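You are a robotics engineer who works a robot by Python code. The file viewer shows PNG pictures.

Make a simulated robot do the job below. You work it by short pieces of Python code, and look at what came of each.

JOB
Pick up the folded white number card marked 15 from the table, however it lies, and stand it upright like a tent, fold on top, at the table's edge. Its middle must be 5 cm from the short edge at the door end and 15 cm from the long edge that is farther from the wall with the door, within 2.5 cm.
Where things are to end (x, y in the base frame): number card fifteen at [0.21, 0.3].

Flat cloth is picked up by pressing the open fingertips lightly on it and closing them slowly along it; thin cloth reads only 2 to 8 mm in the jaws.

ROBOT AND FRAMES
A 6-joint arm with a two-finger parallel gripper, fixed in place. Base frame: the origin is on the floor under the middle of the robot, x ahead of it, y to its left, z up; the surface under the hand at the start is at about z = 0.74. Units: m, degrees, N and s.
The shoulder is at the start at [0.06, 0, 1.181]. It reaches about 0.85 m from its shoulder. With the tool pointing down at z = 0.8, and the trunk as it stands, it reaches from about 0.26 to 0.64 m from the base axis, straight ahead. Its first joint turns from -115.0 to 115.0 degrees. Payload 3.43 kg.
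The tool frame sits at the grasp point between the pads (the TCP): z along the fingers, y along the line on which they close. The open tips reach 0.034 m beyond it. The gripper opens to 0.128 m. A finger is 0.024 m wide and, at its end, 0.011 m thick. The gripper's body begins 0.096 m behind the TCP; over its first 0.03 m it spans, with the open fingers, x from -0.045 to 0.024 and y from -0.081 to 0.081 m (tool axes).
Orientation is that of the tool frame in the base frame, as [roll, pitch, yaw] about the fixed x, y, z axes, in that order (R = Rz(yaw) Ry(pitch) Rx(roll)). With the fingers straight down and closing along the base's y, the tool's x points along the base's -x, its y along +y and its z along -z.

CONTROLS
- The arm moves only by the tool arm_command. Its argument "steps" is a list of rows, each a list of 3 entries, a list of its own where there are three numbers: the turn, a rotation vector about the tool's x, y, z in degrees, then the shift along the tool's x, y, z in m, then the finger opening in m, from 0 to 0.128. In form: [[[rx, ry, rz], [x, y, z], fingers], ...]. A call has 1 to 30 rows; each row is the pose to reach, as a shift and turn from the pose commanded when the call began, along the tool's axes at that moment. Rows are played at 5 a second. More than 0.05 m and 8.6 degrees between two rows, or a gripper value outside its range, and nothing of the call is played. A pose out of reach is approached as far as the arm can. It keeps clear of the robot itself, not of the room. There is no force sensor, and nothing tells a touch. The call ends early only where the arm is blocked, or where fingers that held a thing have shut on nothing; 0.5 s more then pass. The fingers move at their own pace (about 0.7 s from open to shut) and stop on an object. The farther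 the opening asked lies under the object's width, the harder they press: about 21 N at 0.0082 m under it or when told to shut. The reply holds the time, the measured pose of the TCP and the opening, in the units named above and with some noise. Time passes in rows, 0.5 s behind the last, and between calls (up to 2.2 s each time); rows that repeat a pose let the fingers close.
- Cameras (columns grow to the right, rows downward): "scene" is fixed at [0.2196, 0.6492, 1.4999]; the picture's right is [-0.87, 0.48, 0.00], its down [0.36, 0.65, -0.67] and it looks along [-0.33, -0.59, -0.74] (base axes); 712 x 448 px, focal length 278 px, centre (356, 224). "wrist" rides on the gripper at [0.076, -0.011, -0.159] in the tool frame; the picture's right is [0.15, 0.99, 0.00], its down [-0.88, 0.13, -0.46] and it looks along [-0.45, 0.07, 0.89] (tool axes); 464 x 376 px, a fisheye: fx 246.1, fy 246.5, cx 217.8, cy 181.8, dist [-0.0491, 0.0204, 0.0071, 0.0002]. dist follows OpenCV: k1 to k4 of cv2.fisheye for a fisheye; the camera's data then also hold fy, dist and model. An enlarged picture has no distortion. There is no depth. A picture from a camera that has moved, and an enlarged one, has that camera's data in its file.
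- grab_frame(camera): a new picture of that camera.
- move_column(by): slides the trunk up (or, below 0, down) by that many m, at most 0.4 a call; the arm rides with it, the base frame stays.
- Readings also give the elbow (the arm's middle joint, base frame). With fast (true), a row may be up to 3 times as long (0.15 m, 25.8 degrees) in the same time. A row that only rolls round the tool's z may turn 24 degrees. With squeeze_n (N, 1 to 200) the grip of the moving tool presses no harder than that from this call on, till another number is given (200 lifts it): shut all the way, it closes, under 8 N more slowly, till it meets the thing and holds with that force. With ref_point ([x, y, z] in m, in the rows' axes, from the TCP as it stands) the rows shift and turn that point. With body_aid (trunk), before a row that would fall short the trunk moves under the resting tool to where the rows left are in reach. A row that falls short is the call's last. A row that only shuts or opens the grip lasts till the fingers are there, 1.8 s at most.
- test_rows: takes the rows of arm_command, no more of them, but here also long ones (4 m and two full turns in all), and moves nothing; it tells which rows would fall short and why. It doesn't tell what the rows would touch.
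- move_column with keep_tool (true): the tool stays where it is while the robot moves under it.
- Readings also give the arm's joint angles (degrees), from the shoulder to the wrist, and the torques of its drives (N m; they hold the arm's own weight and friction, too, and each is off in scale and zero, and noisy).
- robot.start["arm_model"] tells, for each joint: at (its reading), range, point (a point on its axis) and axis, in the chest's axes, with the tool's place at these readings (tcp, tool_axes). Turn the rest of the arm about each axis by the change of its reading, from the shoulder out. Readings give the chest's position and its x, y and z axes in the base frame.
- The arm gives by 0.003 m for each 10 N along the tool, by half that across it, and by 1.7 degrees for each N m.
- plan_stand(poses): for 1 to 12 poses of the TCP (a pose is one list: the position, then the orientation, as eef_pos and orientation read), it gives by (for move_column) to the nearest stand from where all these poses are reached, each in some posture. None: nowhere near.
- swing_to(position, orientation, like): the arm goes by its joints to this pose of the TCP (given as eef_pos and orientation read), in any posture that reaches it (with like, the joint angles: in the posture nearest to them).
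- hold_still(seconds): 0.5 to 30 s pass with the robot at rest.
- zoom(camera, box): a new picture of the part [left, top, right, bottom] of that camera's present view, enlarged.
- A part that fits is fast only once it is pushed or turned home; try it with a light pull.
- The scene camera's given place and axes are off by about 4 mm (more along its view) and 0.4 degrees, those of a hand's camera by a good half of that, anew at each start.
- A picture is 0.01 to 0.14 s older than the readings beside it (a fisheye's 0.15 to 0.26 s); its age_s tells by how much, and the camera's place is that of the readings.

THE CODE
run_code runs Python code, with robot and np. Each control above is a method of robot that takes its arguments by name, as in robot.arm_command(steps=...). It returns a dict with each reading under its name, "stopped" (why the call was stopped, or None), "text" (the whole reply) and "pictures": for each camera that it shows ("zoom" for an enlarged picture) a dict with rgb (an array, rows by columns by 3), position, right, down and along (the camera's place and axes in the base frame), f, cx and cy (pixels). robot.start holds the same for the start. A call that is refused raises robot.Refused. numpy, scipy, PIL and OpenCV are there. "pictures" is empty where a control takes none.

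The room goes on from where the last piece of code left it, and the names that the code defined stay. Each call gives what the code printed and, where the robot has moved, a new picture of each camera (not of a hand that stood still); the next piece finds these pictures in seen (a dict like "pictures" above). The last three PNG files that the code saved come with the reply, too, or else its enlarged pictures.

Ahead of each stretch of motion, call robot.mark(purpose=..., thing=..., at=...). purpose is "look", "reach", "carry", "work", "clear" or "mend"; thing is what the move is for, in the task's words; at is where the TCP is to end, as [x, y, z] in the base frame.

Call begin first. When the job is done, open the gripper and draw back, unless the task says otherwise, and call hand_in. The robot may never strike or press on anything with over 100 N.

Request:
begin()

```text
The code runs in /workdir/runs/start0.
time: 0.0
eef_pos: [0.0488, 0.4404, 1.095]
orientation: [-179.9, 0.0, 180.0]
opening: 0.128
joint angles: [-91.5, 23.3, 0.0, 91.1, 0.0, 65.6, 91.5]
joint torques: [-0.15, -11.76, -0.09, -6.53, -0.04, -0.11, -0.05]
elbow: [0.0555, 0.1487, 1.4388]
trunk travel left (down, up): [-0.861, 0.129]
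chest position: [-0.0003, -0.0001, 1.181]
chest axes: [[1.0, -0.0002, 0.0], [0.0002, 1.0, 0.0], [0.0, 0.0, 1.0]]
at 0 s; pictures: scene, wrist
```

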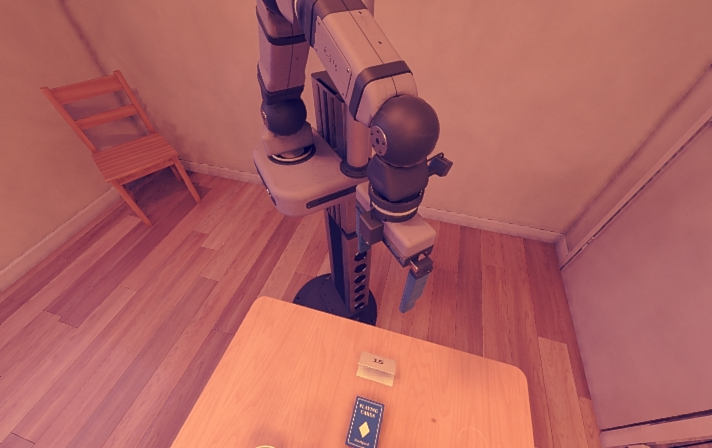

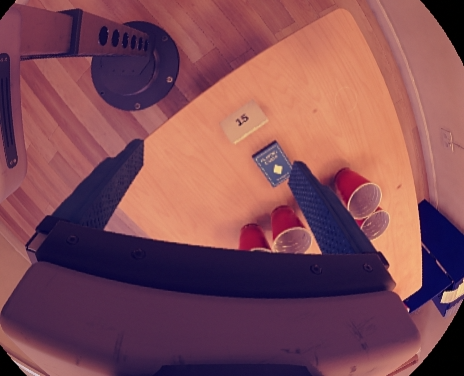

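```python
print(robot.start.keys())
print(robot.start['arm_model'])
for k,p in robot.start['pictures'].items(): print(k,{a:b for a,b in p.items() if a!='rgb'})
z1=robot.zoom(camera='scene',box=[336,335,416,400])
z2=robot.zoom(camera='wrist',box=[205,85,285,155])
for z in (z1,z2):
    p=z['pictures']['zoom']; print(p['rgb'].shape,{a:b for a,b in p.items() if a!='rgb'})
```

```text
dict_keys(['stopped', 'text', 'time', 'eef_pos', 'orientation', 'opening', 'joint angles', 'joint torques', 'elbow', 'trunk travel left (down, up)', 'chest position', 'chest axes', 'pictures', 'arm_model'])
{'at': [-91.46, 23.31, 0.0, 91.09, 0.0, 65.6, 91.48], 'range': [[-112.0, 112.0], [-18.0, 155.0], [0.0, 0.0], [2.0, 147.0], [-164.0, 164.0], [-115.0, 115.0], [-172.0, 172.0]], 'point': [[0.06, 0.0, -0.1], [0.06, 0.0, 0.0], [0.0591, 0.0353, 0.0818], [0.0562, 0.1496, 0.2589], [0.0535, 0.2523, 0.2507], [0.0488, 0.4399, 0.1656], [0.0488, 0.4399, 0.0956]], 'axis': [[0.0, 0.0, -1.0], [-0.9997, -0.0256, 0.0], [0.0, 0.0, 0.0], [-0.9997, -0.0256, 0.0], [-0.0233, 0.9104, -0.4131], [-0.9997, -0.0256, 0.0], [0.0, -0.0001, -1.0]], 'slides': [False, False, False, False, False, False, False], 'tcp': [0.0488, 0.4399, -0.0854], 'tool_axes': [[-1.0, 0.0002, 0.0], [0.0002, 1.0, -0.0001], [0.0, -0.0001, -1.0]]}
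scene {'position': array([0.2196, 0.6492, 1.4999]), 'right': array([-0.8747,  0.4846,  0.    ]), 'down': array([ 0.3577,  0.6457, -0.6747]), 'along': array([-0.3269, -0.5902, -0.7381]), 'f': 277.7, 'cx': 356.0, 'cy': 224.0, 'age_s': 0.074}
wrist {'position': array([-0.0273,  0.4278,  1.2556]), 'right': array([-0.1463,  0.9893, -0.0012]), 'down': array([0.8804, 0.1307, 0.4559]), 'along': array([ 0.4512,  0.0657, -0.89  ]), 'f': 246.1, 'cx': 217.8, 'cy': 181.8, 'fy': 246.5, 'dist': array([-0.0491,  0.0204,  0.0071,  0.0002]), 'model': 'fisheye', 'age_s': 0.206}
(448, 712, 3) {'position': array([0.2196, 0.6492, 1.4999]), 'right': array([-0.8747,  0.4846,  0.    ]), 'down': array([ 0.3577,  0.6457, -0.6747]), 'along': array([-0.3269, -0.5902, -0.7381]), 'f': 1914.1, 'cx': 218.2, 'cy': -765.0, 'age_s': 0.074}
(464, 464, 3) {'position': array([-0.0273,  0.4278,  1.2556]), 'right': array([-0.1463,  0.9893, -0.0012]), 'down': array([0.8804, 0.1307, 0.4559]), 'along': array([ 0.4512,  0.0657, -0.89  ]), 'f': 1308.1, 'cx': 72.0, 'cy': 585.3, 'age_s': 0.206}
at 0 s; pictures: 002_zoom.png, 003_zoom.png
```

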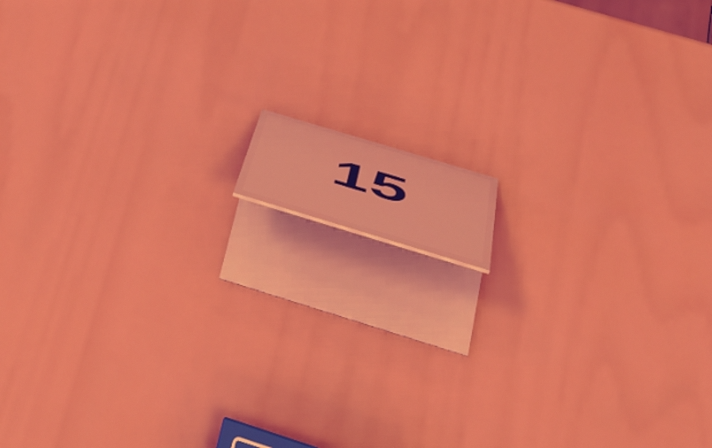

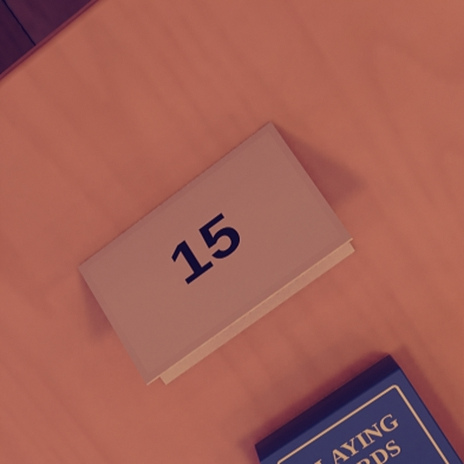

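```python
import cv2
from PIL import Image
from scipy.spatial.transform import Rotation as Rot
np.set_printoptions(precision=4,suppress=True)
def ray(p,uv):
    u,v=uv
    if p.get('model')=='fisheye':
        K=np.array([[p['f'],0,p['cx']],[0,p['fy'],p['cy']],[0,0,1]])
        x,y=cv2.fisheye.undistortPoints(np.array([[[u,v]]],float),K,np.array(p['dist']))[0,0]
    else:
        x,y=(u-p['cx'])/p['f'],(v-p['cy'])/p['f']
    d=np.array(p['along'])+x*np.array(p['right'])+y*np.array(p['down'])
    return np.array(p['position']),d/np.linalg.norm(d)
def onz(p,uv,z):
    o,d=ray(p,uv); return o+d*(z-o[2])/d[2]
def tri(obs):
    A=np.zeros((3,3));b=np.zeros(3);R=[]
    for p,uv in obs:
        o,d=ray(p,uv);M=np.eye(3)-np.outer(d,d);A+=M;b+=M@o;R.append((M,o))
    x=np.linalg.solve(A,b)
    return x,np.array([np.linalg.norm(M@(x-o)) for M,o in R])
def proj(p,X):
    d=np.array(X)-p['position'];c=np.array([d@p['right'],d@p['down'],d@p['along']])
    if p.get('model')=='fisheye':
        K=np.array([[p['f'],0,p['cx']],[0,p['fy'],p['cy']],[0,0,1]])
        return cv2.fisheye.projectPoints(c.reshape(1,1,3),np.zeros(3),np.zeros(3),K,np.array(p['dist']))[0][0,0]
    return np.array([p['cx']+p['f']*c[0]/c[2],p['cy']+p['f']*c[1]/c[2]])
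S=z1['pictures']['zoom'];W=z2['pictures']['zoom']
pts={'foldL':((262,110),(79,267)),'foldR':((498,178),(273,122)),'upL':((234,194),(146,383)),'upR':((489,271),(354,237)),'loL':((220,277),(165,385)),'loR':((468,355),(355,249))}
P={}
for k,(a,b) in pts.items():
    P[k],e=tri([(S,a),(W,b)]);print(k,P[k],e, onz(S,a,.74),onz(W,b,.74))
for a,b in [('foldL','foldR'),('upL','upR'),('loL','loR'),('foldL','upL'),('foldR','upR'),('foldL','loL'),('foldR','loR'),('upL','loL'),('upR','loR')]: print(a,b,np.linalg.norm(P[a]-P[b]))
S0=robot.start['pictures']['scene'];W0=robot.start['pictures']['wrist']
Image.fromarray(S0['rgb']).resize((1424,896),Image.LANCZOS).save('s.png')
Image.fromarray(W0['rgb']).resize((1392,1128),Image.LANCZOS).save('w.png')
```

```text
foldL [0.0898 0.4476 0.7581] [0.0004 0.0004] [0.0864 0.443  0.74  ] [0.0944 0.448  0.74  ]
foldR [0.0274 0.5093 0.759 ] [0.0008 0.0008] [0.0219 0.5063 0.74  ] [0.03   0.5118 0.74  ]
upL [0.1188 0.4769 0.7966] [0.0008 0.0008] [0.1102 0.4637 0.74  ] [0.1374 0.4823 0.74  ]
upR [0.0563 0.539  0.7968] [0.0007 0.0007] [0.0426 0.5306 0.74  ] [0.0671 0.5522 0.74  ]
loL [0.1308 0.4886 0.7579] [0.0008 0.0008] [0.1282 0.4854 0.74  ] [0.1371 0.4901 0.74  ]
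loR [0.068  0.5506 0.7557] [0.0009 0.0009] [0.0641 0.5492 0.74  ] [0.0716 0.5538 0.74  ]
foldL foldR 0.08783416510179896
upL upR 0.08816668853742199
loL loR 0.08829949055031863
foldL upL 0.056363948995435335
foldR upR 0.05611400425975604
foldL loL 0.05797351866679912
foldR loR 0.05797968505108158
upL loL 0.042154194755962285
upR loR 0.044323919802328714
at 0 s; pictures: s.png, w.png
```

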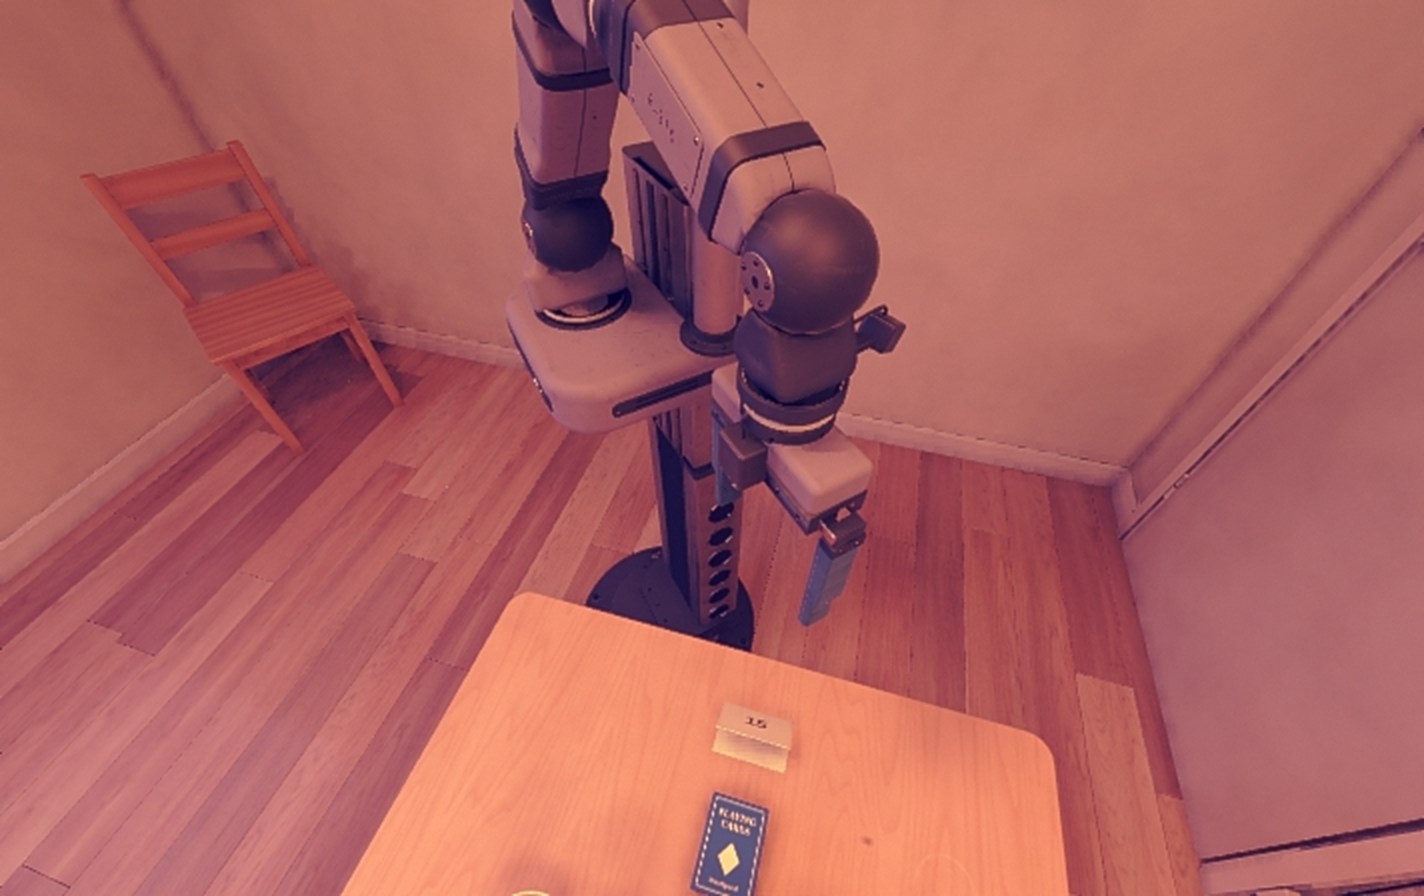

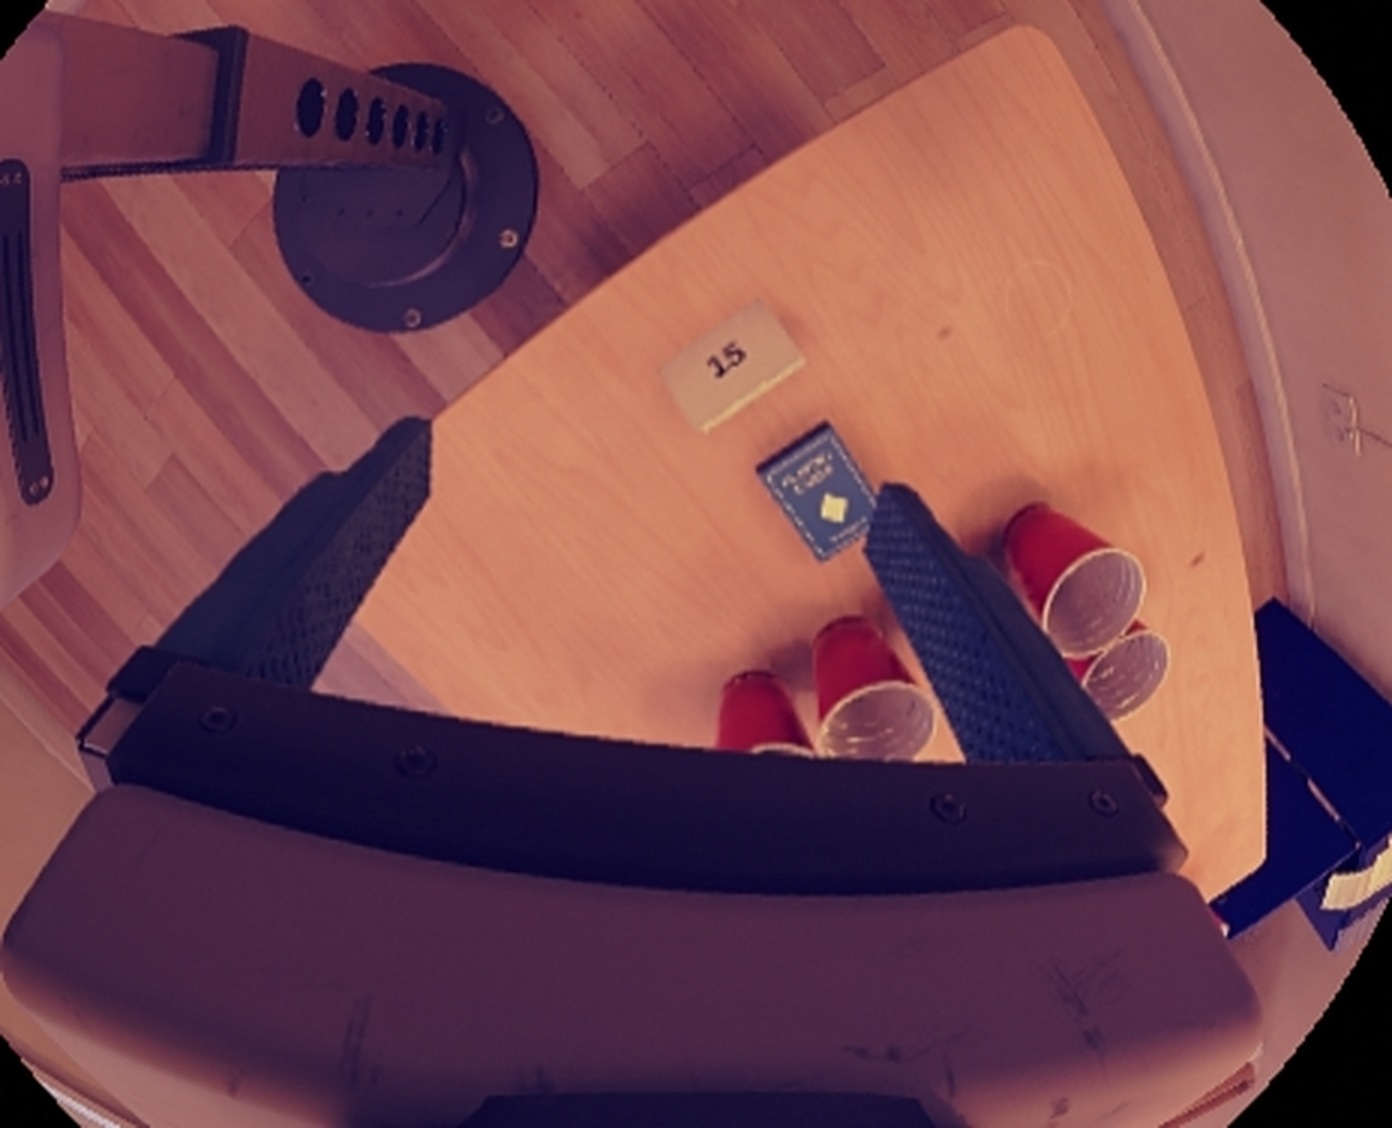

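```python
for zt in (0.74,0.755):
    print('z',zt)
    short=np.array([onz(S0,(u/2,v/2),zt) for u,v in [(545,596),(750,650),(1020,728)]])
    longL=np.array([onz(S0,(u/2,v/2),zt) for u,v in [(503,611),(343,894)]])
    longR=np.array([onz(S0,(u/2,v/2),zt) for u,v in [(1055,770),(1067,894)]])
    sw=np.array([onz(W0,(u/3,v/3),zt) for u,v in [(440,412),(660,240),(980,42)]])
    lw=np.array([onz(W0,(u/3,v/3),zt) for u,v in [(1060,58),(1208,400),(1265,800)]])
    print(short,longL,longR,sw,lw,sep='\n')
    def dist(L,x): 
        d=L[-1,:2]-L[0,:2];d/=np.linalg.norm(d);r=np.array(x)-L[0,:2];return d[0]*r[1]-d[1]*r[0],np.degrees(np.arctan2(d[1],d[0]))
    print(dist(short,[.21,.3]),dist(sw,[.21,.3]),dist(longL,[.21,.3]),dist(longR,[.21,.3]))
print('knot',tri([(S0,(867/2,841/2)),(W0,(944/3,331/3))]))
for uv in [(750,690),(845,640),(1035,530)]: print('cup',onz(W0,(uv[0]/3,uv[1]/3),.755))
z3=robot.zoom(camera='scene',box=[330,380,450,448])
z4=robot.zoom(camera='wrist',box=[240,90,340,190])
z5=robot.zoom(camera='scene',box=[230,280,400,400])
```

```text
z 0.74
[[ 0.2456  0.1824  0.74  ]
 [ 0.0213  0.4002  0.74  ]
 [-0.2256  0.6521  0.74  ]]
[[0.3066 0.1759 0.74  ]
 [0.5411 0.4155 0.74  ]]
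[[-0.2243  0.7053  0.74  ]
 [-0.1359  0.7905  0.74  ]]
[[ 0.1467  0.2913  0.74  ]
 [ 0.0013  0.436   0.74  ]
 [-0.2018  0.6387  0.74  ]]
[[-0.2146  0.7066  0.74  ]
 [ 0.0141  0.9412  0.74  ]
 [ 0.53    1.459   0.74  ]]
(np.float64(-0.058142378115790004), np.float64(135.0918969546685)) (np.float64(-0.05086783726918368), np.float64(135.09380048365)) (np.float64(0.1558738433420752), np.float64(45.622142432371746)) (np.float64(-0.5932496670929894), np.float64(43.93044315193905))
z 0.755
[[ 0.2451  0.1916  0.755 ]
 [ 0.0252  0.4052  0.755 ]
 [-0.2168  0.652   0.755 ]]
[[0.3049 0.1852 0.755 ]
 [0.5347 0.4201 0.755 ]]
[[-0.2156  0.7042  0.755 ]
 [-0.1289  0.7878  0.755 ]]
[[ 0.1416  0.2953  0.755 ]
 [ 0.0005  0.4358  0.755 ]
 [-0.1968  0.6325  0.755 ]]
[[-0.2091  0.6985  0.755 ]
 [ 0.0129  0.9263  0.755 ]
 [ 0.5138  1.429   0.755 ]]
(np.float64(-0.051978992489454146), np.float64(135.0918969546685)) (np.float64(-0.05162824077719785), np.float64(135.09380048365)) (np.float64(0.14811153951936604), np.float64(45.62214243237176)) (np.float64(-0.5863720073759565), np.float64(43.930443151939045))
knot (array([0.024 , 0.6498, 0.7493]), array([0.0009, 0.0009]))
cup [0.3533 0.5682 0.755 ]
cup [0.2913 0.6378 0.755 ]
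cup [0.1651 0.7795 0.755 ]
at 0 s; pictures: 004_zoom.png, 005_zoom.png, 006_zoom.png
```

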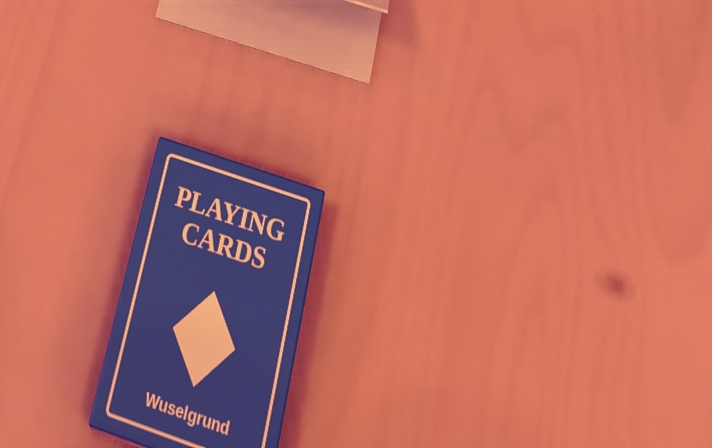

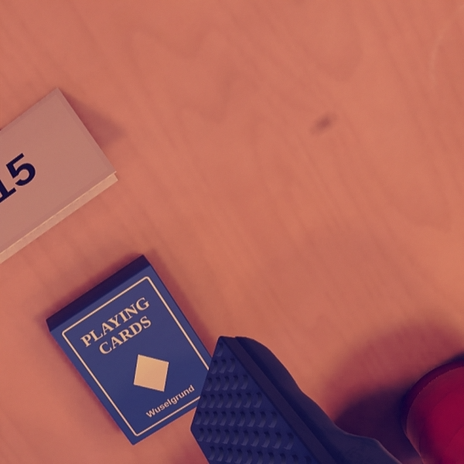

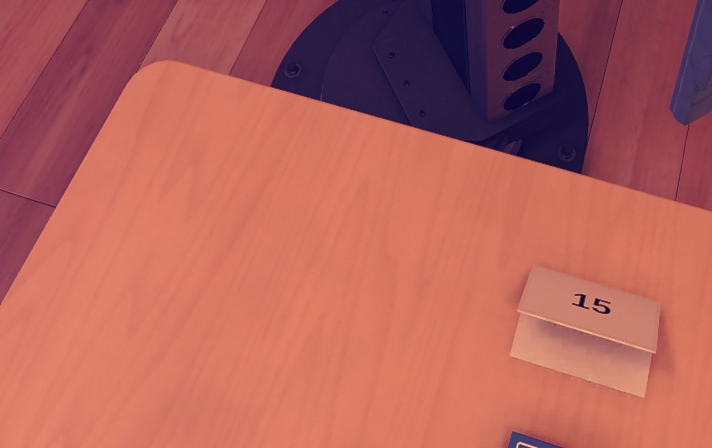

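```python
from scipy.optimize import least_squares
AM=robot.start['arm_model']
at=np.array(AM['at']);rng=np.array(AM['range']);pt=np.array(AM['point']);ax=np.array(AM['axis'])
def fk(q,cz=1.181,full=False):
    R=np.eye(3);t=np.zeros(3);J=[]
    for i in range(7):
        J.append(R@pt[i]+t+[0,0,cz])
        Ri=Rot.from_rotvec(ax[i]*np.radians(q[i]-at[i])).as_matrix()
        t=t+R@(pt[i]-Ri@pt[i]);R=R@Ri
    p=R@AM['tcp']+t+[0,0,cz];M=R@np.array(AM['tool_axes']).T
    return (p,M,np.array(J)) if full else (p,M)
idx=[0,1,3,4,5,6]
def ik(p,M,q0,cz=1.181):
    def f(x):
        q=np.zeros(7);q[idx]=x;a,B=fk(q,cz)
        return np.r_[a-p,0.2*Rot.from_matrix(B@M.T).as_rotvec()]
    r=least_squares(f,np.array(q0)[idx]);q=np.zeros(7);q[idx]=r.x
    return q,np.linalg.norm(r.fun)
Z=np.array([0,0,1.])
v=(P['foldR']-P['foldL']+P['upR']-P['upL']+P['loR']-P['loL']);v[2]=0;v/=np.linalg.norm(v);u=np.cross(v,Z)
F=(P['foldL']+P['foldR'])/2;U=(P['upL']+P['upR'])/2;L=(P['loL']+P['loR'])/2
print(u,v,F,np.degrees(np.arctan2((U-F)[2],(U-F)@u)),np.degrees(np.arctan2((L-F)[2],(L-F)@u)))
def eul(M): return Rot.from_matrix(M).as_euler('xyz',degrees=True)
al=np.radians(43.5);ZT=.755
def grasp(th,s=.032,d=.014):
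    th=np.radians(th);z=np.cos(th)*u-np.sin(th)*Z;M=np.c_[np.cross(v,z),v,z]
    return F+s*(np.cos(al)*u+np.sin(al)*Z)-(0.034-d)*z,M
def place(p,M,dy):
    R=Rot.from_rotvec(Z*np.radians(dy)).as_matrix()@Rot.from_rotvec(v*(np.pi/2+al/2)).as_matrix()
    F2=np.array([.21,.3,ZT+.057*np.cos(al/2)])
    return F2+R@(p-F),R@M
for th in (38,42,46):
    p,M=grasp(th);q,e=ik(p,M,at);print('th',th,p,eul(M),q.round(0),round(e,4))
    for dy in (0,-15,-30,-45,-60,-90):
        p2,M2=place(p,M,dy)
        for cz in (1.181,1.1):
            q2,e=ik(p2,M2,[-40,70,0,60,0,100,150],cz);print('   ',dy,cz,p2,q2.round(0),round(e,4),fk(q2,cz,True)[2][5])
print('cup rim in scene',onz(S0,(265,446),.875))
for uv in [(875,722),(1093,600),(1125,675),(775,790)]: print('cup top',onz(W0,(uv[0]/3,uv[1]/3),.875))
```

```text
[ 0.7033  0.7109 -0.    ] [-0.7109  0.7033  0.    ] [0.0586 0.4785 0.7585] 42.73759239360654 -1.7250675002505071
th 38 [0.0638 0.4838 0.7929] [ 180.       52.     -134.6899] [-111.   71.    0.  101. -108.   49.  170.] 0.0
    0 1.181 [0.2305 0.3207 0.7883] [-56. 107.   0.  13.  10. 114.  10.] 0.0199 [0.3719 0.4553 0.9354]
    0 1.1 [0.2305 0.3207 0.7883] [-56.  99.   0.  19.  11. 122.  11.] 0.0 [0.383  0.4748 0.9147]
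    -15 1.181 [0.2352 0.3147 0.7883] [-49. 108.   0.  13.  18. 113.  18.] 0.0095 [0.4164 0.4149 0.9246]
    -15 1.1 [0.2352 0.3147 0.7883] [-49.  88.   0.  40.  18. 109.  16.] 0.0 [0.4223 0.4241 0.9147]
    -30 1.181 [0.2381 0.3077 0.7883] [-43. 100.   0.  33.  25. 102.  21.] 0.0 [0.4472 0.3649 0.9147]
    -30 1.1 [0.2381 0.3077 0.7883] [-43.  81.   0.  56.  24.  99.  19.] 0.0 [0.4472 0.3649 0.9147]
    -45 1.181 [0.2391 0.3002 0.7883] [-37.  90.   0.  55.  31.  89.  20.] 0.0 [0.456  0.3013 0.9147]
    -45 1.1 [0.2391 0.3002 0.7883] [-37.  75.   0.  70.  31.  89.  20.] 0.0 [0.456  0.3013 0.9147]
    -60 1.181 [0.2382 0.2926 0.7883] [-31.  84.   0.  72.  40.  78.  18.] 0.0 [0.4479 0.2376 0.9147]
    -60 1.1 [0.2382 0.2926 0.7883] [-31.  69.   0.  84.  39.  79.  19.] 0.0 [0.4479 0.2376 0.9147]
    -90 1.181 [0.2307 0.2795 0.7883] [-21.  77.   0. 100.  64.  61.   3.] 0.0 [0.3848 0.127  0.9147]
    -90 1.1 [0.2307 0.2795 0.7883] [-21.  61.   0. 112.  63.  63.   7.] 0.0 [0.3848 0.127  0.9147]
th 42 [0.0645 0.4844 0.7939] [-180.       48.     -134.6899] [-110.   69.    0.  102. -107.   45.  168.] 0.0
    0 1.181 [0.231  0.3212 0.7871] [-55. 108.   0.  13.  11. 115.  10.] 0.0306 [0.3729 0.452  0.9306]
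    0 1.1 [0.231  0.3212 0.7871] [-55. 102.   0.  13.  12. 126.  12.] 0.0096 [0.3843 0.4718 0.9074]
    -15 1.181 [0.2357 0.315  0.7871] [-49. 109.   0.  13.  19. 115.  18.] 0.0199 [0.4182 0.4098 0.919 ]
    -15 1.1 [0.2357 0.315  0.7871] [-49.  97.   0.  24.  19. 119.  18.] 0.0 [0.4301 0.4286 0.8981]
    -30 1.181 [0.2387 0.3079 0.7871] [-43. 111.   0.  13.  27. 113.  25.] 0.0038 [0.4533 0.3638 0.902 ]
    -30 1.1 [0.2387 0.3079 0.7871] [-43.  86.   0.  48.  25. 105.  20.] 0.0 [0.4559 0.3673 0.8981]
    -45 1.181 [0.2398 0.3002 0.7871] [-37.  96.   0.  47.  32.  95.  21.] 0.0 [0.4649 0.3014 0.8981]
    -45 1.1 [0.2398 0.3002 0.7871] [-37.  79.   0.  65.  32.  94.  20.] 0.0 [0.4649 0.3014 0.8981]
    -60 1.181 [0.2388 0.2924 0.7871] [-31.  88.   0.  66.  40.  83.  18.] 0.0 [0.4566 0.2353 0.8981]
    -60 1.1 [0.2388 0.2924 0.7871] [-31.  73.   0.  80.  40.  83.  19.] 0.0 [0.4566 0.2353 0.8981]
    -90 1.181 [0.2312 0.279  0.7871] [-20.  80.   0.  96.  63.  65.   4.] 0.0 [0.3912 0.1207 0.8981]
    -90 1.1 [0.2312 0.279  0.7871] [-20.  65.   0. 109.  62.  67.   6.] 0.0 [0.3912 0.1207 0.8981]
th 46 [0.0652 0.4851 0.7949] [ 180.       44.     -134.6899] [-108.   67.    0.  102. -106.   40.  164.] 0.0
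    0 1.181 [0.2314 0.3216 0.7858] [-55. 108.   0.  13.  11. 117.  10.] 0.0413 [0.3738 0.4485 0.9257]
    0 1.1 [0.2314 0.3216 0.7858] [-55. 103.   0.  13.  12. 127.  12.] 0.0195 [0.3852 0.4682 0.9001]
    -15 1.181 [0.2362 0.3153 0.7858] [-48. 110.   0.  13.  20. 116.  18.] 0.0302 [0.4198 0.4047 0.9132]
    -15 1.1 [0.2362 0.3153 0.7858] [-49. 104.   0.  13.  22. 126.  21.] 0.0074 [0.4328 0.4254 0.888 ]
    -30 1.181 [0.2393 0.308  0.7858] [-42. 112.   0.  13.  28. 115.  25.] 0.0135 [0.4546 0.357  0.8952]
    -30 1.1 [0.2393 0.308  0.7858] [-42.  92.   0.  39.  27. 112.  22.] 0.0 [0.4634 0.3693 0.8808]
    -45 1.181 [0.2404 0.3002 0.7858] [-36. 102.   0.  36.  34. 103.  24.] 0.0 [0.4727 0.3014 0.8808]
    -45 1.1 [0.2404 0.3002 0.7858] [-36.  83.   0.  59.  33.  99.  21.] 0.0 [0.4727 0.3014 0.8808]
    -60 1.181 [0.2394 0.2923 0.7858] [-30.  92.   0.  60.  41.  88.  19.] 0.0 [0.4641 0.2334 0.8808]
    -60 1.1 [0.2394 0.2923 0.7858] [-30.  77.   0.  76.  41.  88.  19.] 0.0 [0.4641 0.2334 0.8808]
    -90 1.181 [0.2316 0.2786 0.7858] [-19.  83.   0.  92.  62.  70.   4.] 0.0 [0.3967 0.1153 0.8808]
    -90 1.1 [0.2316 0.2786 0.7858] [-19.  68.   0. 106.  62.  71.   6.] 0.0 [0.3967 0.1153 0.8808]
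cup rim in scene [0.3398 0.5353 0.875 ]
cup top [0.2809 0.6309 0.875 ]
cup top [0.1628 0.7683 0.875 ]
cup top [0.224  0.8376 0.875 ]
cup top [0.3544 0.5753 0.875 ]
at 0 s; pictures: none, as the robot has not moved
```

```python
from scipy.spatial.transform import Slerp
cmd_p=np.array([0.0488,0.4400,1.0954]);cmd_M=np.array(AM['tool_axes']).T
cmd_M=Rot.from_matrix(cmd_M).as_matrix()
def rows(poses):
    return [[np.degrees(Rot.from_matrix(cmd_M.T@M).as_rotvec()).tolist(),(cmd_M.T@(p-cmd_p)).tolist(),float(g)] for p,M,g in poses]
def ease(t): return t*t*(3-2*t)
def line(p0,M0,p1,M1,n,g0,g1):
    sl=Slerp([0,1],Rot.from_matrix([M0,M1]))
    return [(p0+(p1-p0)*s,sl(s).as_matrix(),g0+(g1-g0)*s) for s in ease(np.arange(1,n+1)/n)]
def steps(poses):
    pp=[(cmd_p,cmd_M,0)]+list(poses)
    return max(np.linalg.norm(a[0]-b[0]) for a,b in zip(pp,pp[1:])),max(np.degrees(Rot.from_matrix(a[1].T@b[1]).magnitude()) for a,b in zip(pp,pp[1:]))
def go(poses,**k):
    global cmd_p,cmd_M
    r=robot.arm_command(steps=rows(poses),**k)
    cmd_p,cmd_M=poses[-1][0].copy(),poses[-1][1].copy()
    print(r['text']);print('aim',cmd_p,eul(cmd_M));return r
pg,Mg=grasp(42)
pre=pg-0.06*Mg[:,2]+0.025*Z
path=line(cmd_p,cmd_M,pre,Mg,14,.128,.12)
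print(steps(path))
q=at
for p,M,g in path:
    q,e=ik(p,M,q);print(q.round(0),round(e,4))
print(robot.test_rows(steps=rows(path+line(pre,Mg,pg-0.012*Z,Mg,5,.12,.12)))['text'])
```

```text
(np.float64(0.025238511321545316), np.float64(6.9254730478340525))
[-92.  23.   0.  92.  -1.  65.  92.] 0.0
[-93.  24.   0.  93.  -3.  62.  92.] 0.0
[-95.  24.   0.  96.  -6.  58.  93.] 0.0
[-97.  25.   0.  99. -11.  53.  95.] 0.0
[-100.   26.    0.  103.  -18.   48.   99.] 0.0
[-102.   28.    0.  106.  -28.   43.  105.] 0.0
[-105.   31.    0.  109.  -39.   38.  115.] 0.0
[-108.   35.    0.  112.  -53.   36.  126.] 0.0
[-110.   39.    0.  113.  -68.   36.  139.] 0.0
[-112.   44.    0.  114.  -80.   37.  149.] 0.0
[-114.   49.    0.  114.  -89.   40.  157.] 0.0
[-115.   52.    0.  114.  -95.   43.  162.] 0.0
[-116.   55.    0.  113.  -98.   45.  165.] 0.0
[-116.   56.    0.  113.  -99.   45.  166.] 0.0
would fall short: row 8, 9, 10, 11, 12, 13, 14, 15, 16, 17, 18, 19 (row 8: the arm would meet the robot's body; short by 0.016 m and 4.0 degrees; another posture of the arm reaches the last pose; with body_aid the robot looks for a place from which the rows are in reach)
at 0 s; pictures: scene, wrist
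```

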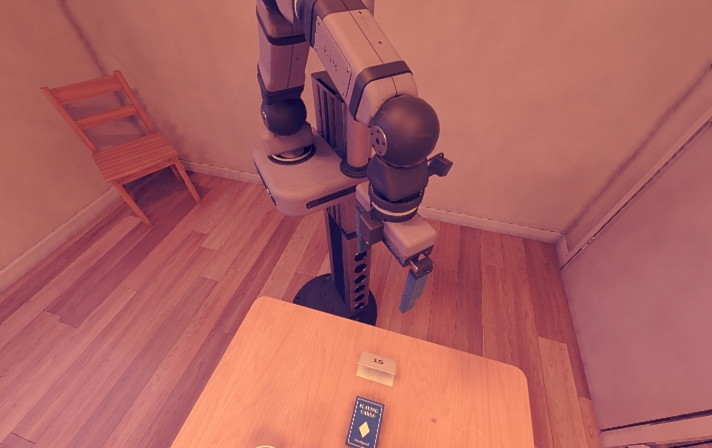

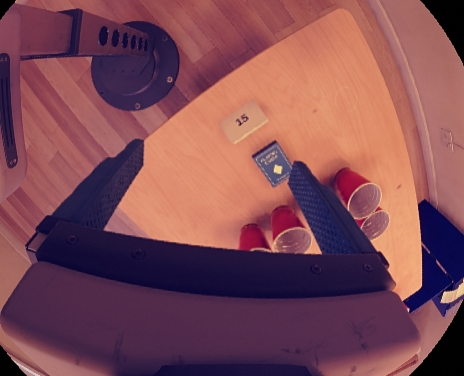

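```python
for th in (42,46,50,54,58):
    pg,Mg=grasp(th)
    pre=pg+0.06*Z
    path=line(cmd_p,cmd_M,pre,Mg,14,.128,.12)+line(pre,Mg,pg-0.005*Z,Mg,5,.12,.12)
    q=at;Q=[]
    for p,M,g in path:
        q,e=ik(p,M,q);Q.append(q[:2].round(1).tolist())
    print(th,Q[6:])
    print(robot.test_rows(steps=rows(path))['text'])
```

```text
42 [[-102.5, 33.1], [-104.5, 37.0], [-106.2, 41.5], [-107.6, 46.2], [-108.6, 50.7], [-109.3, 54.5], [-109.7, 57.0], [-109.8, 58.0], [-109.8, 59.2], [-109.8, 62.1], [-109.8, 65.7], [-109.8, 68.6], [-109.8, 69.9]]
would fall short: row 10, 11, 12, 13, 14, 15, 16, 17, 18, 19 (row 10: the arm would meet the robot's body; short by 0.023 m and 6.0 degrees; another posture of the arm reaches the last pose; with body_aid the robot looks for a place from which the rows are in reach)
46 [[-101.4, 33.0], [-103.2, 36.7], [-104.7, 40.8], [-106.0, 45.2], [-106.9, 49.3], [-107.5, 52.7], [-107.9, 55.1], [-108.0, 55.9], [-108.0, 57.1], [-108.0, 60.0], [-108.0, 63.5], [-108.0, 66.4], [-108.0, 67.7]]
every row is in reach
50 [[-100.3, 33.0], [-101.9, 36.5], [-103.2, 40.3], [-104.3, 44.3], [-105.2, 48.1], [-105.7, 51.3], [-106.0, 53.4], [-106.1, 54.2], [-106.1, 55.4], [-106.1, 58.2], [-106.1, 61.7], [-106.1, 64.6], [-106.1, 65.8]]
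every row is in reach
54 [[-99.2, 33.1], [-100.6, 36.4], [-101.7, 40.0], [-102.7, 43.7], [-103.4, 47.2], [-103.9, 50.1], [-104.2, 52.1], [-104.3, 52.8], [-104.3, 54.0], [-104.3, 56.8], [-104.3, 60.1], [-104.3, 63.0], [-104.3, 64.2]]
every row is in reach
58 [[-98.1, 33.3], [-99.3, 36.5], [-100.2, 39.9], [-101.0, 43.3], [-101.6, 46.6], [-102.0, 49.3], [-102.3, 51.1], [-102.3, 51.7], [-102.3, 52.9], [-102.3, 55.6], [-102.3, 58.9], [-102.3, 61.7], [-102.3, 62.9]]
every row is in reach
at 0 s; pictures: scene, wrist
```

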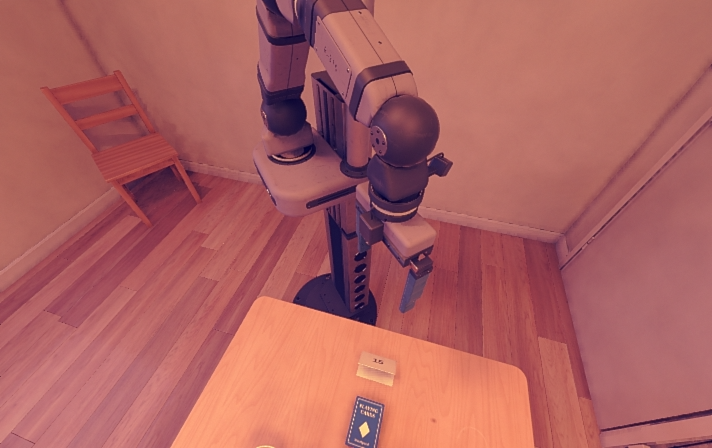

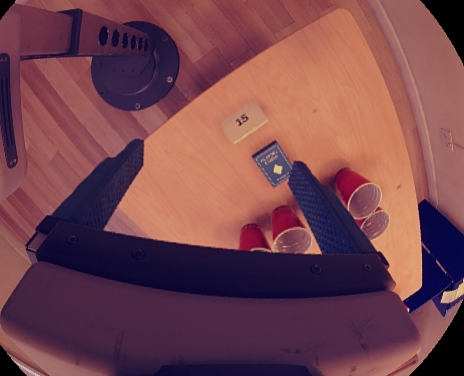

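```python
pg,Mg=grasp(46)
pre=pg+0.06*Z
def carry(pg,Mg,pe,dy,n,g,h=0.07):
    out=[]
    for t in np.arange(1,n+1)/n:
        s=ease(np.clip((t-0.08)/0.88,0,1))
        R=Rot.from_rotvec(Z*np.radians(dy)*s).as_matrix()@Rot.from_rotvec(v*(np.pi/2+al/2)*s).as_matrix()
        p=pg+(pe-pg)*s
        top=pg[2]+h
        p[2]=pg[2]+h*ease(np.clip(t/0.3,0,1))+(pe[2]-top)*ease(np.clip((t-0.6)/0.4,0,1))
        out.append((p,R@Mg,g))
    return out
for dy in (-45,-60,-90):
    p2,M2=place(pg,Mg,dy)
    path=line(cmd_p,cmd_M,pre,Mg,6,.128,.12)+[(pg,Mg,.12)]+carry(pg,Mg,p2+0.025*Z,dy,20,.08)+[(p2-0.01*Z,M2,.08),(p2+0.1*Z,M2,.12)]
    q=at;Q=[]
    for p,M,g in path:
        q,e=ik(p,M,q);Q.append(q.round(0))
    print(dy,np.array(Q)[6::2])
    print(robot.test_rows(steps=rows(path))['text'])
z6=robot.zoom(camera='scene',box=[310,140,480,325])
```

```text
-45 [[-108.   67.    0.  102. -106.   40.  164.]
 [-108.   63.    0.  104. -104.   39.  163.]
 [-105.   55.    0.  109.  -96.   33.  153.]
 [ -98.   47.    0.  110.  -71.   24.  126.]
 [ -87.   45.    0.  107.  -22.   23.   76.]
 [ -74.   48.    0.  101.   10.   37.   41.]
 [ -61.   55.    0.   92.   22.   56.   28.]
 [ -49.   67.    0.   79.   28.   73.   22.]
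 [ -41.   80.    0.   64.   31.   88.   20.]
 [ -37.   92.    0.   50.   33.   98.   21.]
 [ -36.   95.    0.   45.   33.  100.   22.]
 [ -36.   80.    0.   63.   33.   99.   21.]]
every row is in reach
-60 [[-108.   67.    0.  102. -106.   40.  164.]
 [-108.   63.    0.  104. -104.   39.  163.]
 [-105.   55.    0.  108.  -94.   34.  152.]
 [ -99.   48.    0.  109.  -68.   25.  126.]
 [ -88.   45.    0.  107.  -23.   24.   81.]
 [ -74.   47.    0.  103.   12.   35.   46.]
 [ -59.   53.    0.   97.   27.   51.   31.]
 [ -46.   63.    0.   89.   34.   66.   23.]
 [ -36.   75.    0.   78.   38.   78.   19.]
 [ -31.   84.    0.   69.   40.   86.   19.]
 [ -30.   87.    0.   66.   41.   88.   19.]
 [ -30.   73.    0.   79.   41.   88.   19.]]
every row is in reach
-90 [[-108.   67.    0.  102. -106.   40.  164.]
 [-108.   63.    0.  104. -104.   39.  163.]
 [-106.   55.    0.  108.  -92.   34.  151.]
 [ -99.   48.    0.  108.  -63.   28.  126.]
 [ -88.   46.    0.  107.  -23.   26.   90.]
 [ -73.   45.    0.  107.   15.   31.   57.]
 [ -56.   48.    0.  108.   39.   42.   34.]
 [ -40.   56.    0.  108.   53.   53.   19.]
 [ -27.   67.    0.  104.   60.   62.    9.]
 [ -20.   76.    0.   99.   62.   69.    5.]
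 [ -19.   79.    0.   97.   62.   70.    4.]
 [ -19.   65.    0.  108.   61.   71.    7.]]
every row is in reach
at 0 s; pictures: scene, wrist, 018_zoom.png
```

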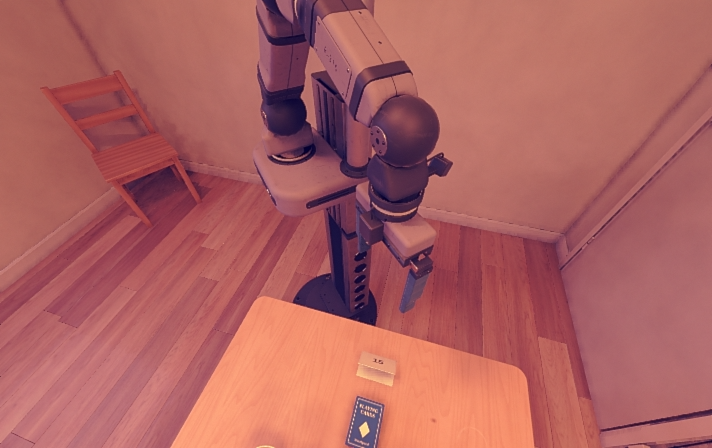

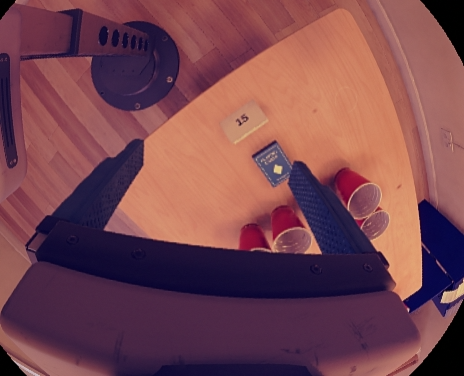

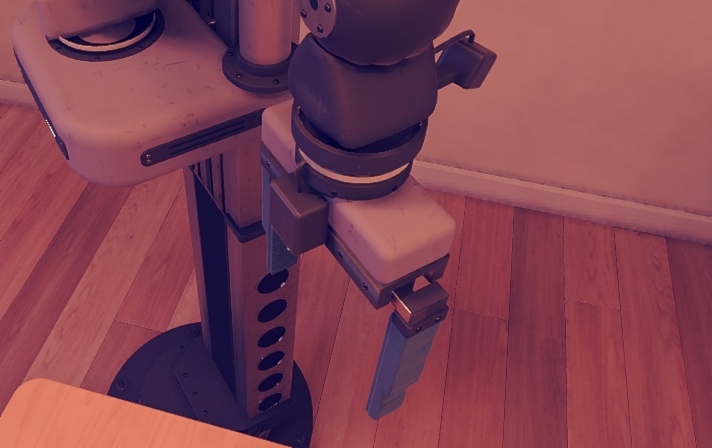

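```python
robot.mark(purpose='reach',thing='number card fifteen',at=pg.tolist())
r=go(line(cmd_p,cmd_M,pre,Mg,13,.128,.12))
w=robot.grab_frame(camera='wrist')['pictures']['wrist']
uv=np.array([proj(w,x) for x in P.values()]);print(uv)
box=[int(uv[:,0].min()-20),int(uv[:,1].min()-25),int(uv[:,0].max()+20),int(uv[:,1].max()+25)]
W1=robot.zoom(camera='wrist',box=box)['pictures']['zoom']
print({a:b for a,b in W1.items() if a!='rgb'})
print({k:proj(W1,x) for k,x in P.items()})
S1=robot.zoom(camera='scene',box=[326,300,446,400])['pictures']['zoom']
```

```text
time: 3.0
eef_pos: [0.0647, 0.4851, 0.8548]
orientation: [-179.8, 44.0, -134.6]
opening: 0.1217
joint angles: [-108.0, 55.8, 0.0, 108.8, -100.6, 38.9, 157.7]
joint torques: [-0.37, -13.77, -0.01, -3.7, -0.36, 0.85, -0.04]
elbow: [-0.0229, 0.254, 1.3207]
joints allow a turn about the tool's z of: [10.0, -330.0]
trunk travel left (down, up): [-0.861, 0.129]
chest position: [-0.0003, -0.0001, 1.181]
chest axes: [[1.0, 0.0, 0.0], [0.0, 1.0, 0.0], [0.0, 0.0, 1.0]]
aim [0.0652 0.4851 0.8549] [-180.       44.     -134.6899]
[[181.4208  65.6212]
 [277.7813  81.5237]
 [174.6505 124.4092]
 [266.053  137.9951]
 [181.9153 102.8404]
 [262.1279 113.0487]]
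{'position': array([-0.0443,  0.3584,  0.9165]), 'right': array([-0.777 ,  0.6208, -0.104 ]), 'down': array([0.1283, 0.318 , 0.9394]), 'along': array([ 0.6163,  0.7166, -0.3266]), 'f': 667.8, 'cx': 204.8, 'cy': 490.0, 'age_s': 0.203}
{'foldL': array([ 95.7831, 142.4141]), 'foldR': array([383.0748, 192.445 ]), 'upL': array([ 83.7609, 329.2738]), 'upR': array([339.3539, 368.0477]), 'loL': array([102.5481, 265.3735]), 'loR': array([330.4138, 295.4927])}
at 3 s; pictures: scene, wrist, 022_zoom.png, 023_zoom.png
```

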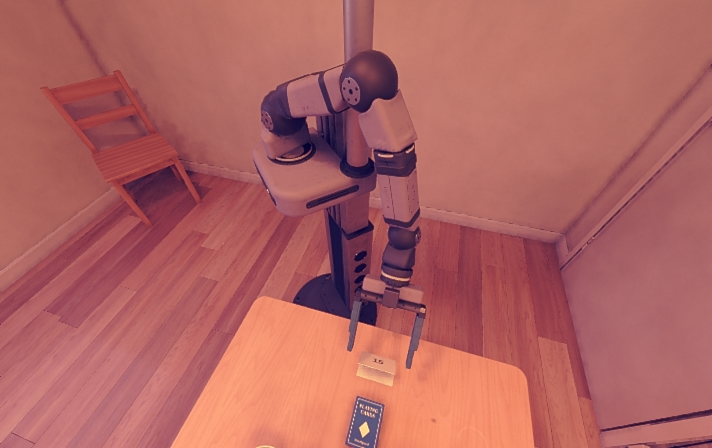

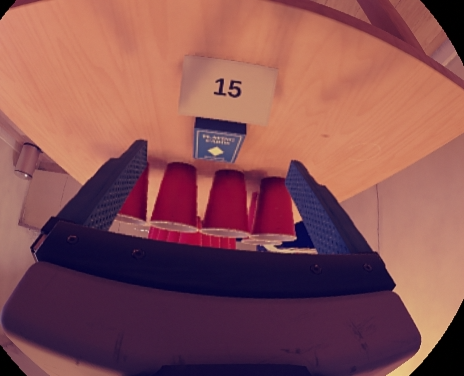

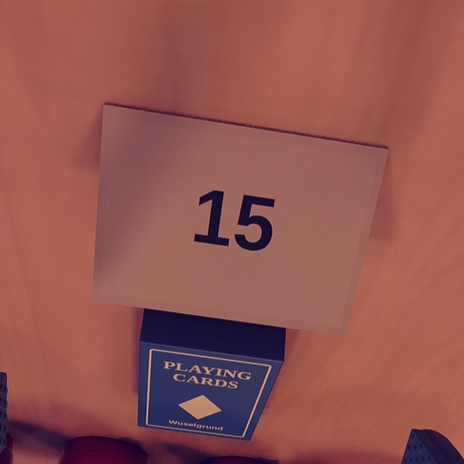

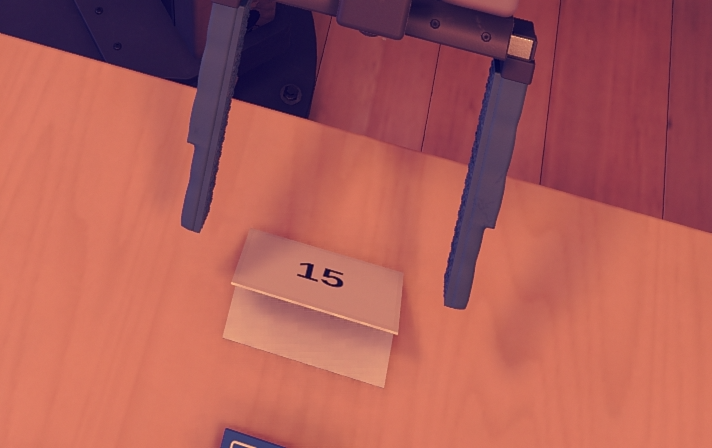

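```python
w1={'foldL':(104,104),'foldR':(388,150),'upL':(92.5,301),'upR':(346,334)}
for k in w1:
    print(k,*tri([(W,pts[k][1]),(W1,w1[k])]),*tri([(S,pts[k][0]),(W,pts[k][1]),(W1,w1[k])]))
S3=z3['pictures']['zoom'];W4=z4['pictures']['zoom']
obs={k:[('s',S,pts[k][0]),('w',W,pts[k][1])]+([('w',W1,w1[k])] if k in w1 else []) for k in pts}
obs['d1']=[('s',S3,(160,138)),('w',W4,(50,331)),('w',W1,(139,342))]
obs['d2']=[('s',S3,(324,191)),('w',W4,(151,266)),('w',W1,(285,362))]
obs['d3']=[('s',S3,(89,425)),('w',W4,(133,444)),('w',W1,(137,426))]
obs['knot']=[('s',S3,(614,284)),('w',W4,(322,124))]
keys=list(obs)
def corr(p,x):
    C=np.c_[p['right'],p['down'],p['along']];q=dict(p)
    q['position']=p['position']+C@x[:3];C2=C@Rot.from_rotvec(x[3:6]).as_matrix()
    q['right'],q['down'],q['along']=C2.T;return q
sig=np.r_[[.003,.003,.005],np.radians([.3]*3),[.0017]*3,np.radians([.17]*3)]
def res(x):
    o=[x[:12]/sig]
    for i,k in enumerate(keys):
        X=x[12+3*i:15+3*i]
        for c,p,uv in obs[k]:
            o.append((proj(corr(p,x[:6] if c=='s' else x[6:12]),X)-uv)/1.5)
    return np.concatenate(o)
x0=np.r_[np.zeros(12),np.concatenate([tri([(p,uv) for c,p,uv in obs[k]])[0] for k in keys])]
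sol=least_squares(res,x0,x_scale=.001);cov=np.linalg.inv(sol.jac.T@sol.jac)
print(sol.cost,sol.x[:12])
B={k:sol.x[12+3*i:15+3*i] for i,k in enumerate(keys)}
for i,k in enumerate(keys): print(k,B[k],np.sqrt(np.diag(cov))[12+3*i:15+3*i])
for a,b in [('foldL','foldR'),('upL','upR'),('loL','loR'),('foldL','upL'),('foldR','upR'),('foldL','loL'),('foldR','loR'),('upL','loL'),('upR','loR')]: print(a,b,np.linalg.norm(B[a]-B[b]))
v=(B['foldR']-B['foldL']+B['upR']-B['upL']+B['loR']-B['loL']);v[2]=0;v/=np.linalg.norm(v);u=np.cross(v,Z)
F=(B['foldL']+B['foldR'])/2;U=(B['upL']+B['upR'])/2;L=(B['loL']+B['loR'])/2
print(u,v,F,np.degrees(np.arctan2((U-F)[2],(U-F)@u)),np.degrees(np.arctan2((L-F)[2],(L-F)@u)))
zf=robot.zoom(camera='wrist',box=[70,120,180,230])['pictures']['zoom']
im=zf['rgb'].astype(float);im=(np.clip(im*2.2,0,255)).astype(np.uint8).copy()
for zz in (0.034,0.024,0.014,0):
    for xx in (-.012,0,.012):
        c=proj(zf,np.array(r['eef_pos'])+cmd_M@[xx,-.0605,zz]);cv2.circle(im,tuple(int(a) for a in c),2,(0,255,0),-1)
Image.fromarray(im).resize((928,928)).save('f.png')
```

```text
foldL [0.0938 0.4489 0.7389] [0.0012 0.0012] [0.0893 0.4463 0.7472] [0.002  0.0036 0.0022]
foldR [0.0289 0.5125 0.7388] [0.0013 0.0013] [0.026  0.5086 0.7467] [0.0025 0.0038 0.0021]
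upL [0.1226 0.479  0.7826] [0.0017 0.0017] [0.1187 0.4765 0.7875] [0.002  0.0034 0.0023]
upR [0.0583 0.5432 0.7804] [0.0016 0.0016] [0.0553 0.5391 0.7858] [0.0024 0.0038 0.0022]
8.790500431483398 [-0.0001  0.0014 -0.0019 -0.0038 -0.0022  0.0019 -0.001  -0.0019 -0.0009
  0.0034 -0.0002 -0.0007]
foldL [0.0909 0.4462 0.7391] [0.0009 0.0016 0.002 ]
foldR [0.0265 0.5097 0.7384] [0.0009 0.0018 0.0019]
upL [0.1204 0.4769 0.781 ] [0.0009 0.0016 0.0016]
upR [0.0561 0.5404 0.7792] [0.0008 0.0018 0.0016]
loL [0.1329 0.4886 0.7399] [0.0009 0.0018 0.0024]
loR [0.0682 0.5524 0.7377] [0.0009 0.0019 0.0023]
d1 [0.1541 0.5309 0.7572] [0.0009 0.0018 0.0017]
d2 [0.1075 0.577  0.7568] [0.0008 0.0019 0.0017]
d3 [0.2187 0.5957 0.7571] [0.001  0.002  0.0017]
knot [0.0242 0.6536 0.7358] [0.001  0.0022 0.0027]
foldL foldR 0.09035080474320964
upL upR 0.0904436649037671
loL loR 0.09082150915737476
foldL upL 0.05976392123791376
foldR upR 0.05908680520002163
foldL loL 0.05969508008072748
foldR loR 0.05968753076364743
upL loL 0.044495138049392105
upR loR 0.0448363391083726
[ 0.7021  0.712  -0.    ] [-0.712   0.7021  0.    ] [0.0587 0.478  0.7387] 44.1703473223365 0.12481837878171151
at 3 s; pictures: f.png
```

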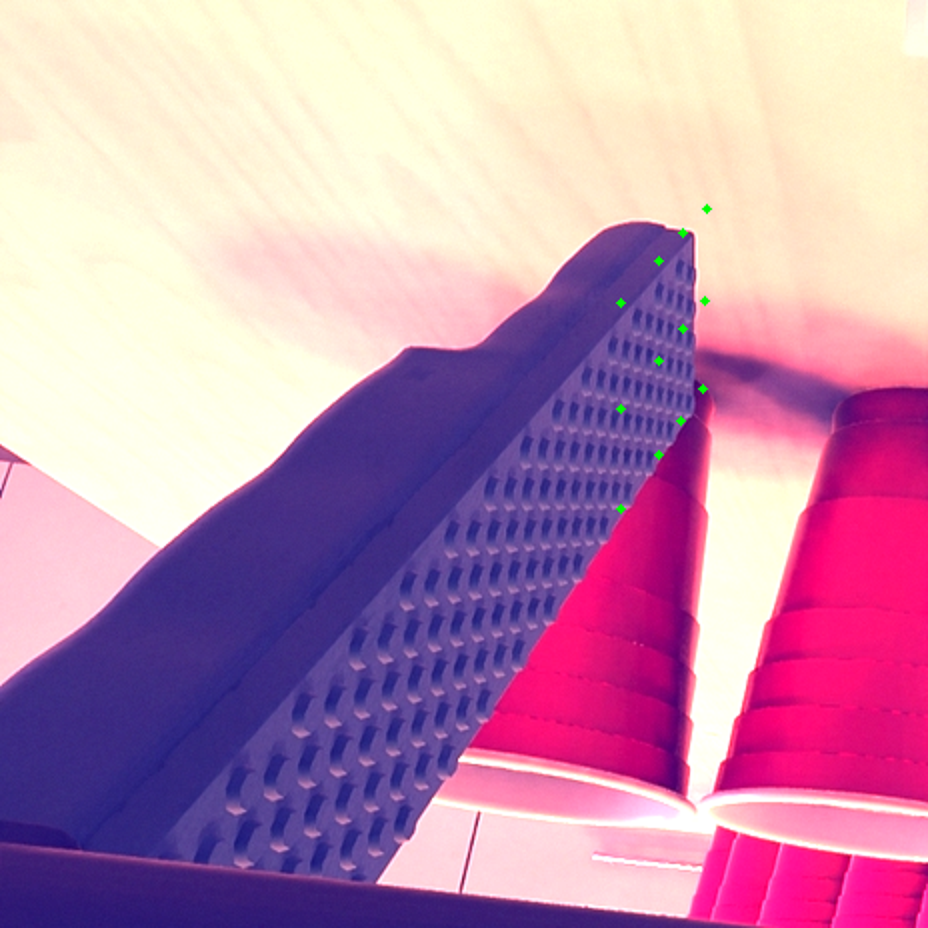

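```python
al=np.radians(44);ZT=0.738
cw=sol.x[6:12].copy();cs=sol.x[:6].copy()
pg,Mg=grasp(46,s=.0345,d=.0145);print(pg)
path=line(cmd_p,cmd_M,pg,Mg,7,.12,.112)
t=robot.test_rows(steps=rows(path))['text'];print(t)
if 'every row' in t:
    robot.mark(purpose='reach',thing='number card fifteen',at=pg.tolist())
    r=go(path+[(pg,Mg,0.0)],squeeze_n=4)
    W2=robot.zoom(camera='wrist',box=[120,90,320,230])['pictures']['zoom']
    S2=robot.zoom(camera='scene',box=[326,320,426,400])['pictures']['zoom']
    print({k:proj(corr(W2,cw),B[k]) for k in pts})
```

```text
[0.0666 0.486  0.7767]
every row is in reach
time: 7.2
eef_pos: [0.0671, 0.4858, 0.7755]
orientation: [-179.7, 44.0, -134.6]
opening: 0.0892
joint angles: [-107.9, 70.2, 0.0, 99.4, -106.6, 40.1, 165.4]
joint torques: [-0.32, -14.28, -0.29, -3.42, -0.24, 0.83, -0.07]
elbow: [-0.0306, 0.2757, 1.2488]
joints allow a turn about the tool's z of: [0.0, -340.0]
trunk travel left (down, up): [-0.861, 0.129]
chest position: [-0.0003, -0.0001, 1.181]
chest axes: [[1.0, 0.0, 0.0], [0.0, 1.0, 0.0], [0.0, 0.0, 1.0]]
aim [0.0666 0.486  0.7767] [-180.       44.     -134.5996]
{'foldL': array([113.7093, 151.9471]), 'foldR': array([364.3032, 187.7423]), 'upL': array([107.4485, 300.8881]), 'upR': array([326.8897, 325.5449]), 'loL': array([126.8393, 227.0948]), 'loR': array([319.3851, 249.8328])}
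at 7 s; pictures: scene, wrist, 028_zoom.png, 029_zoom.png
```

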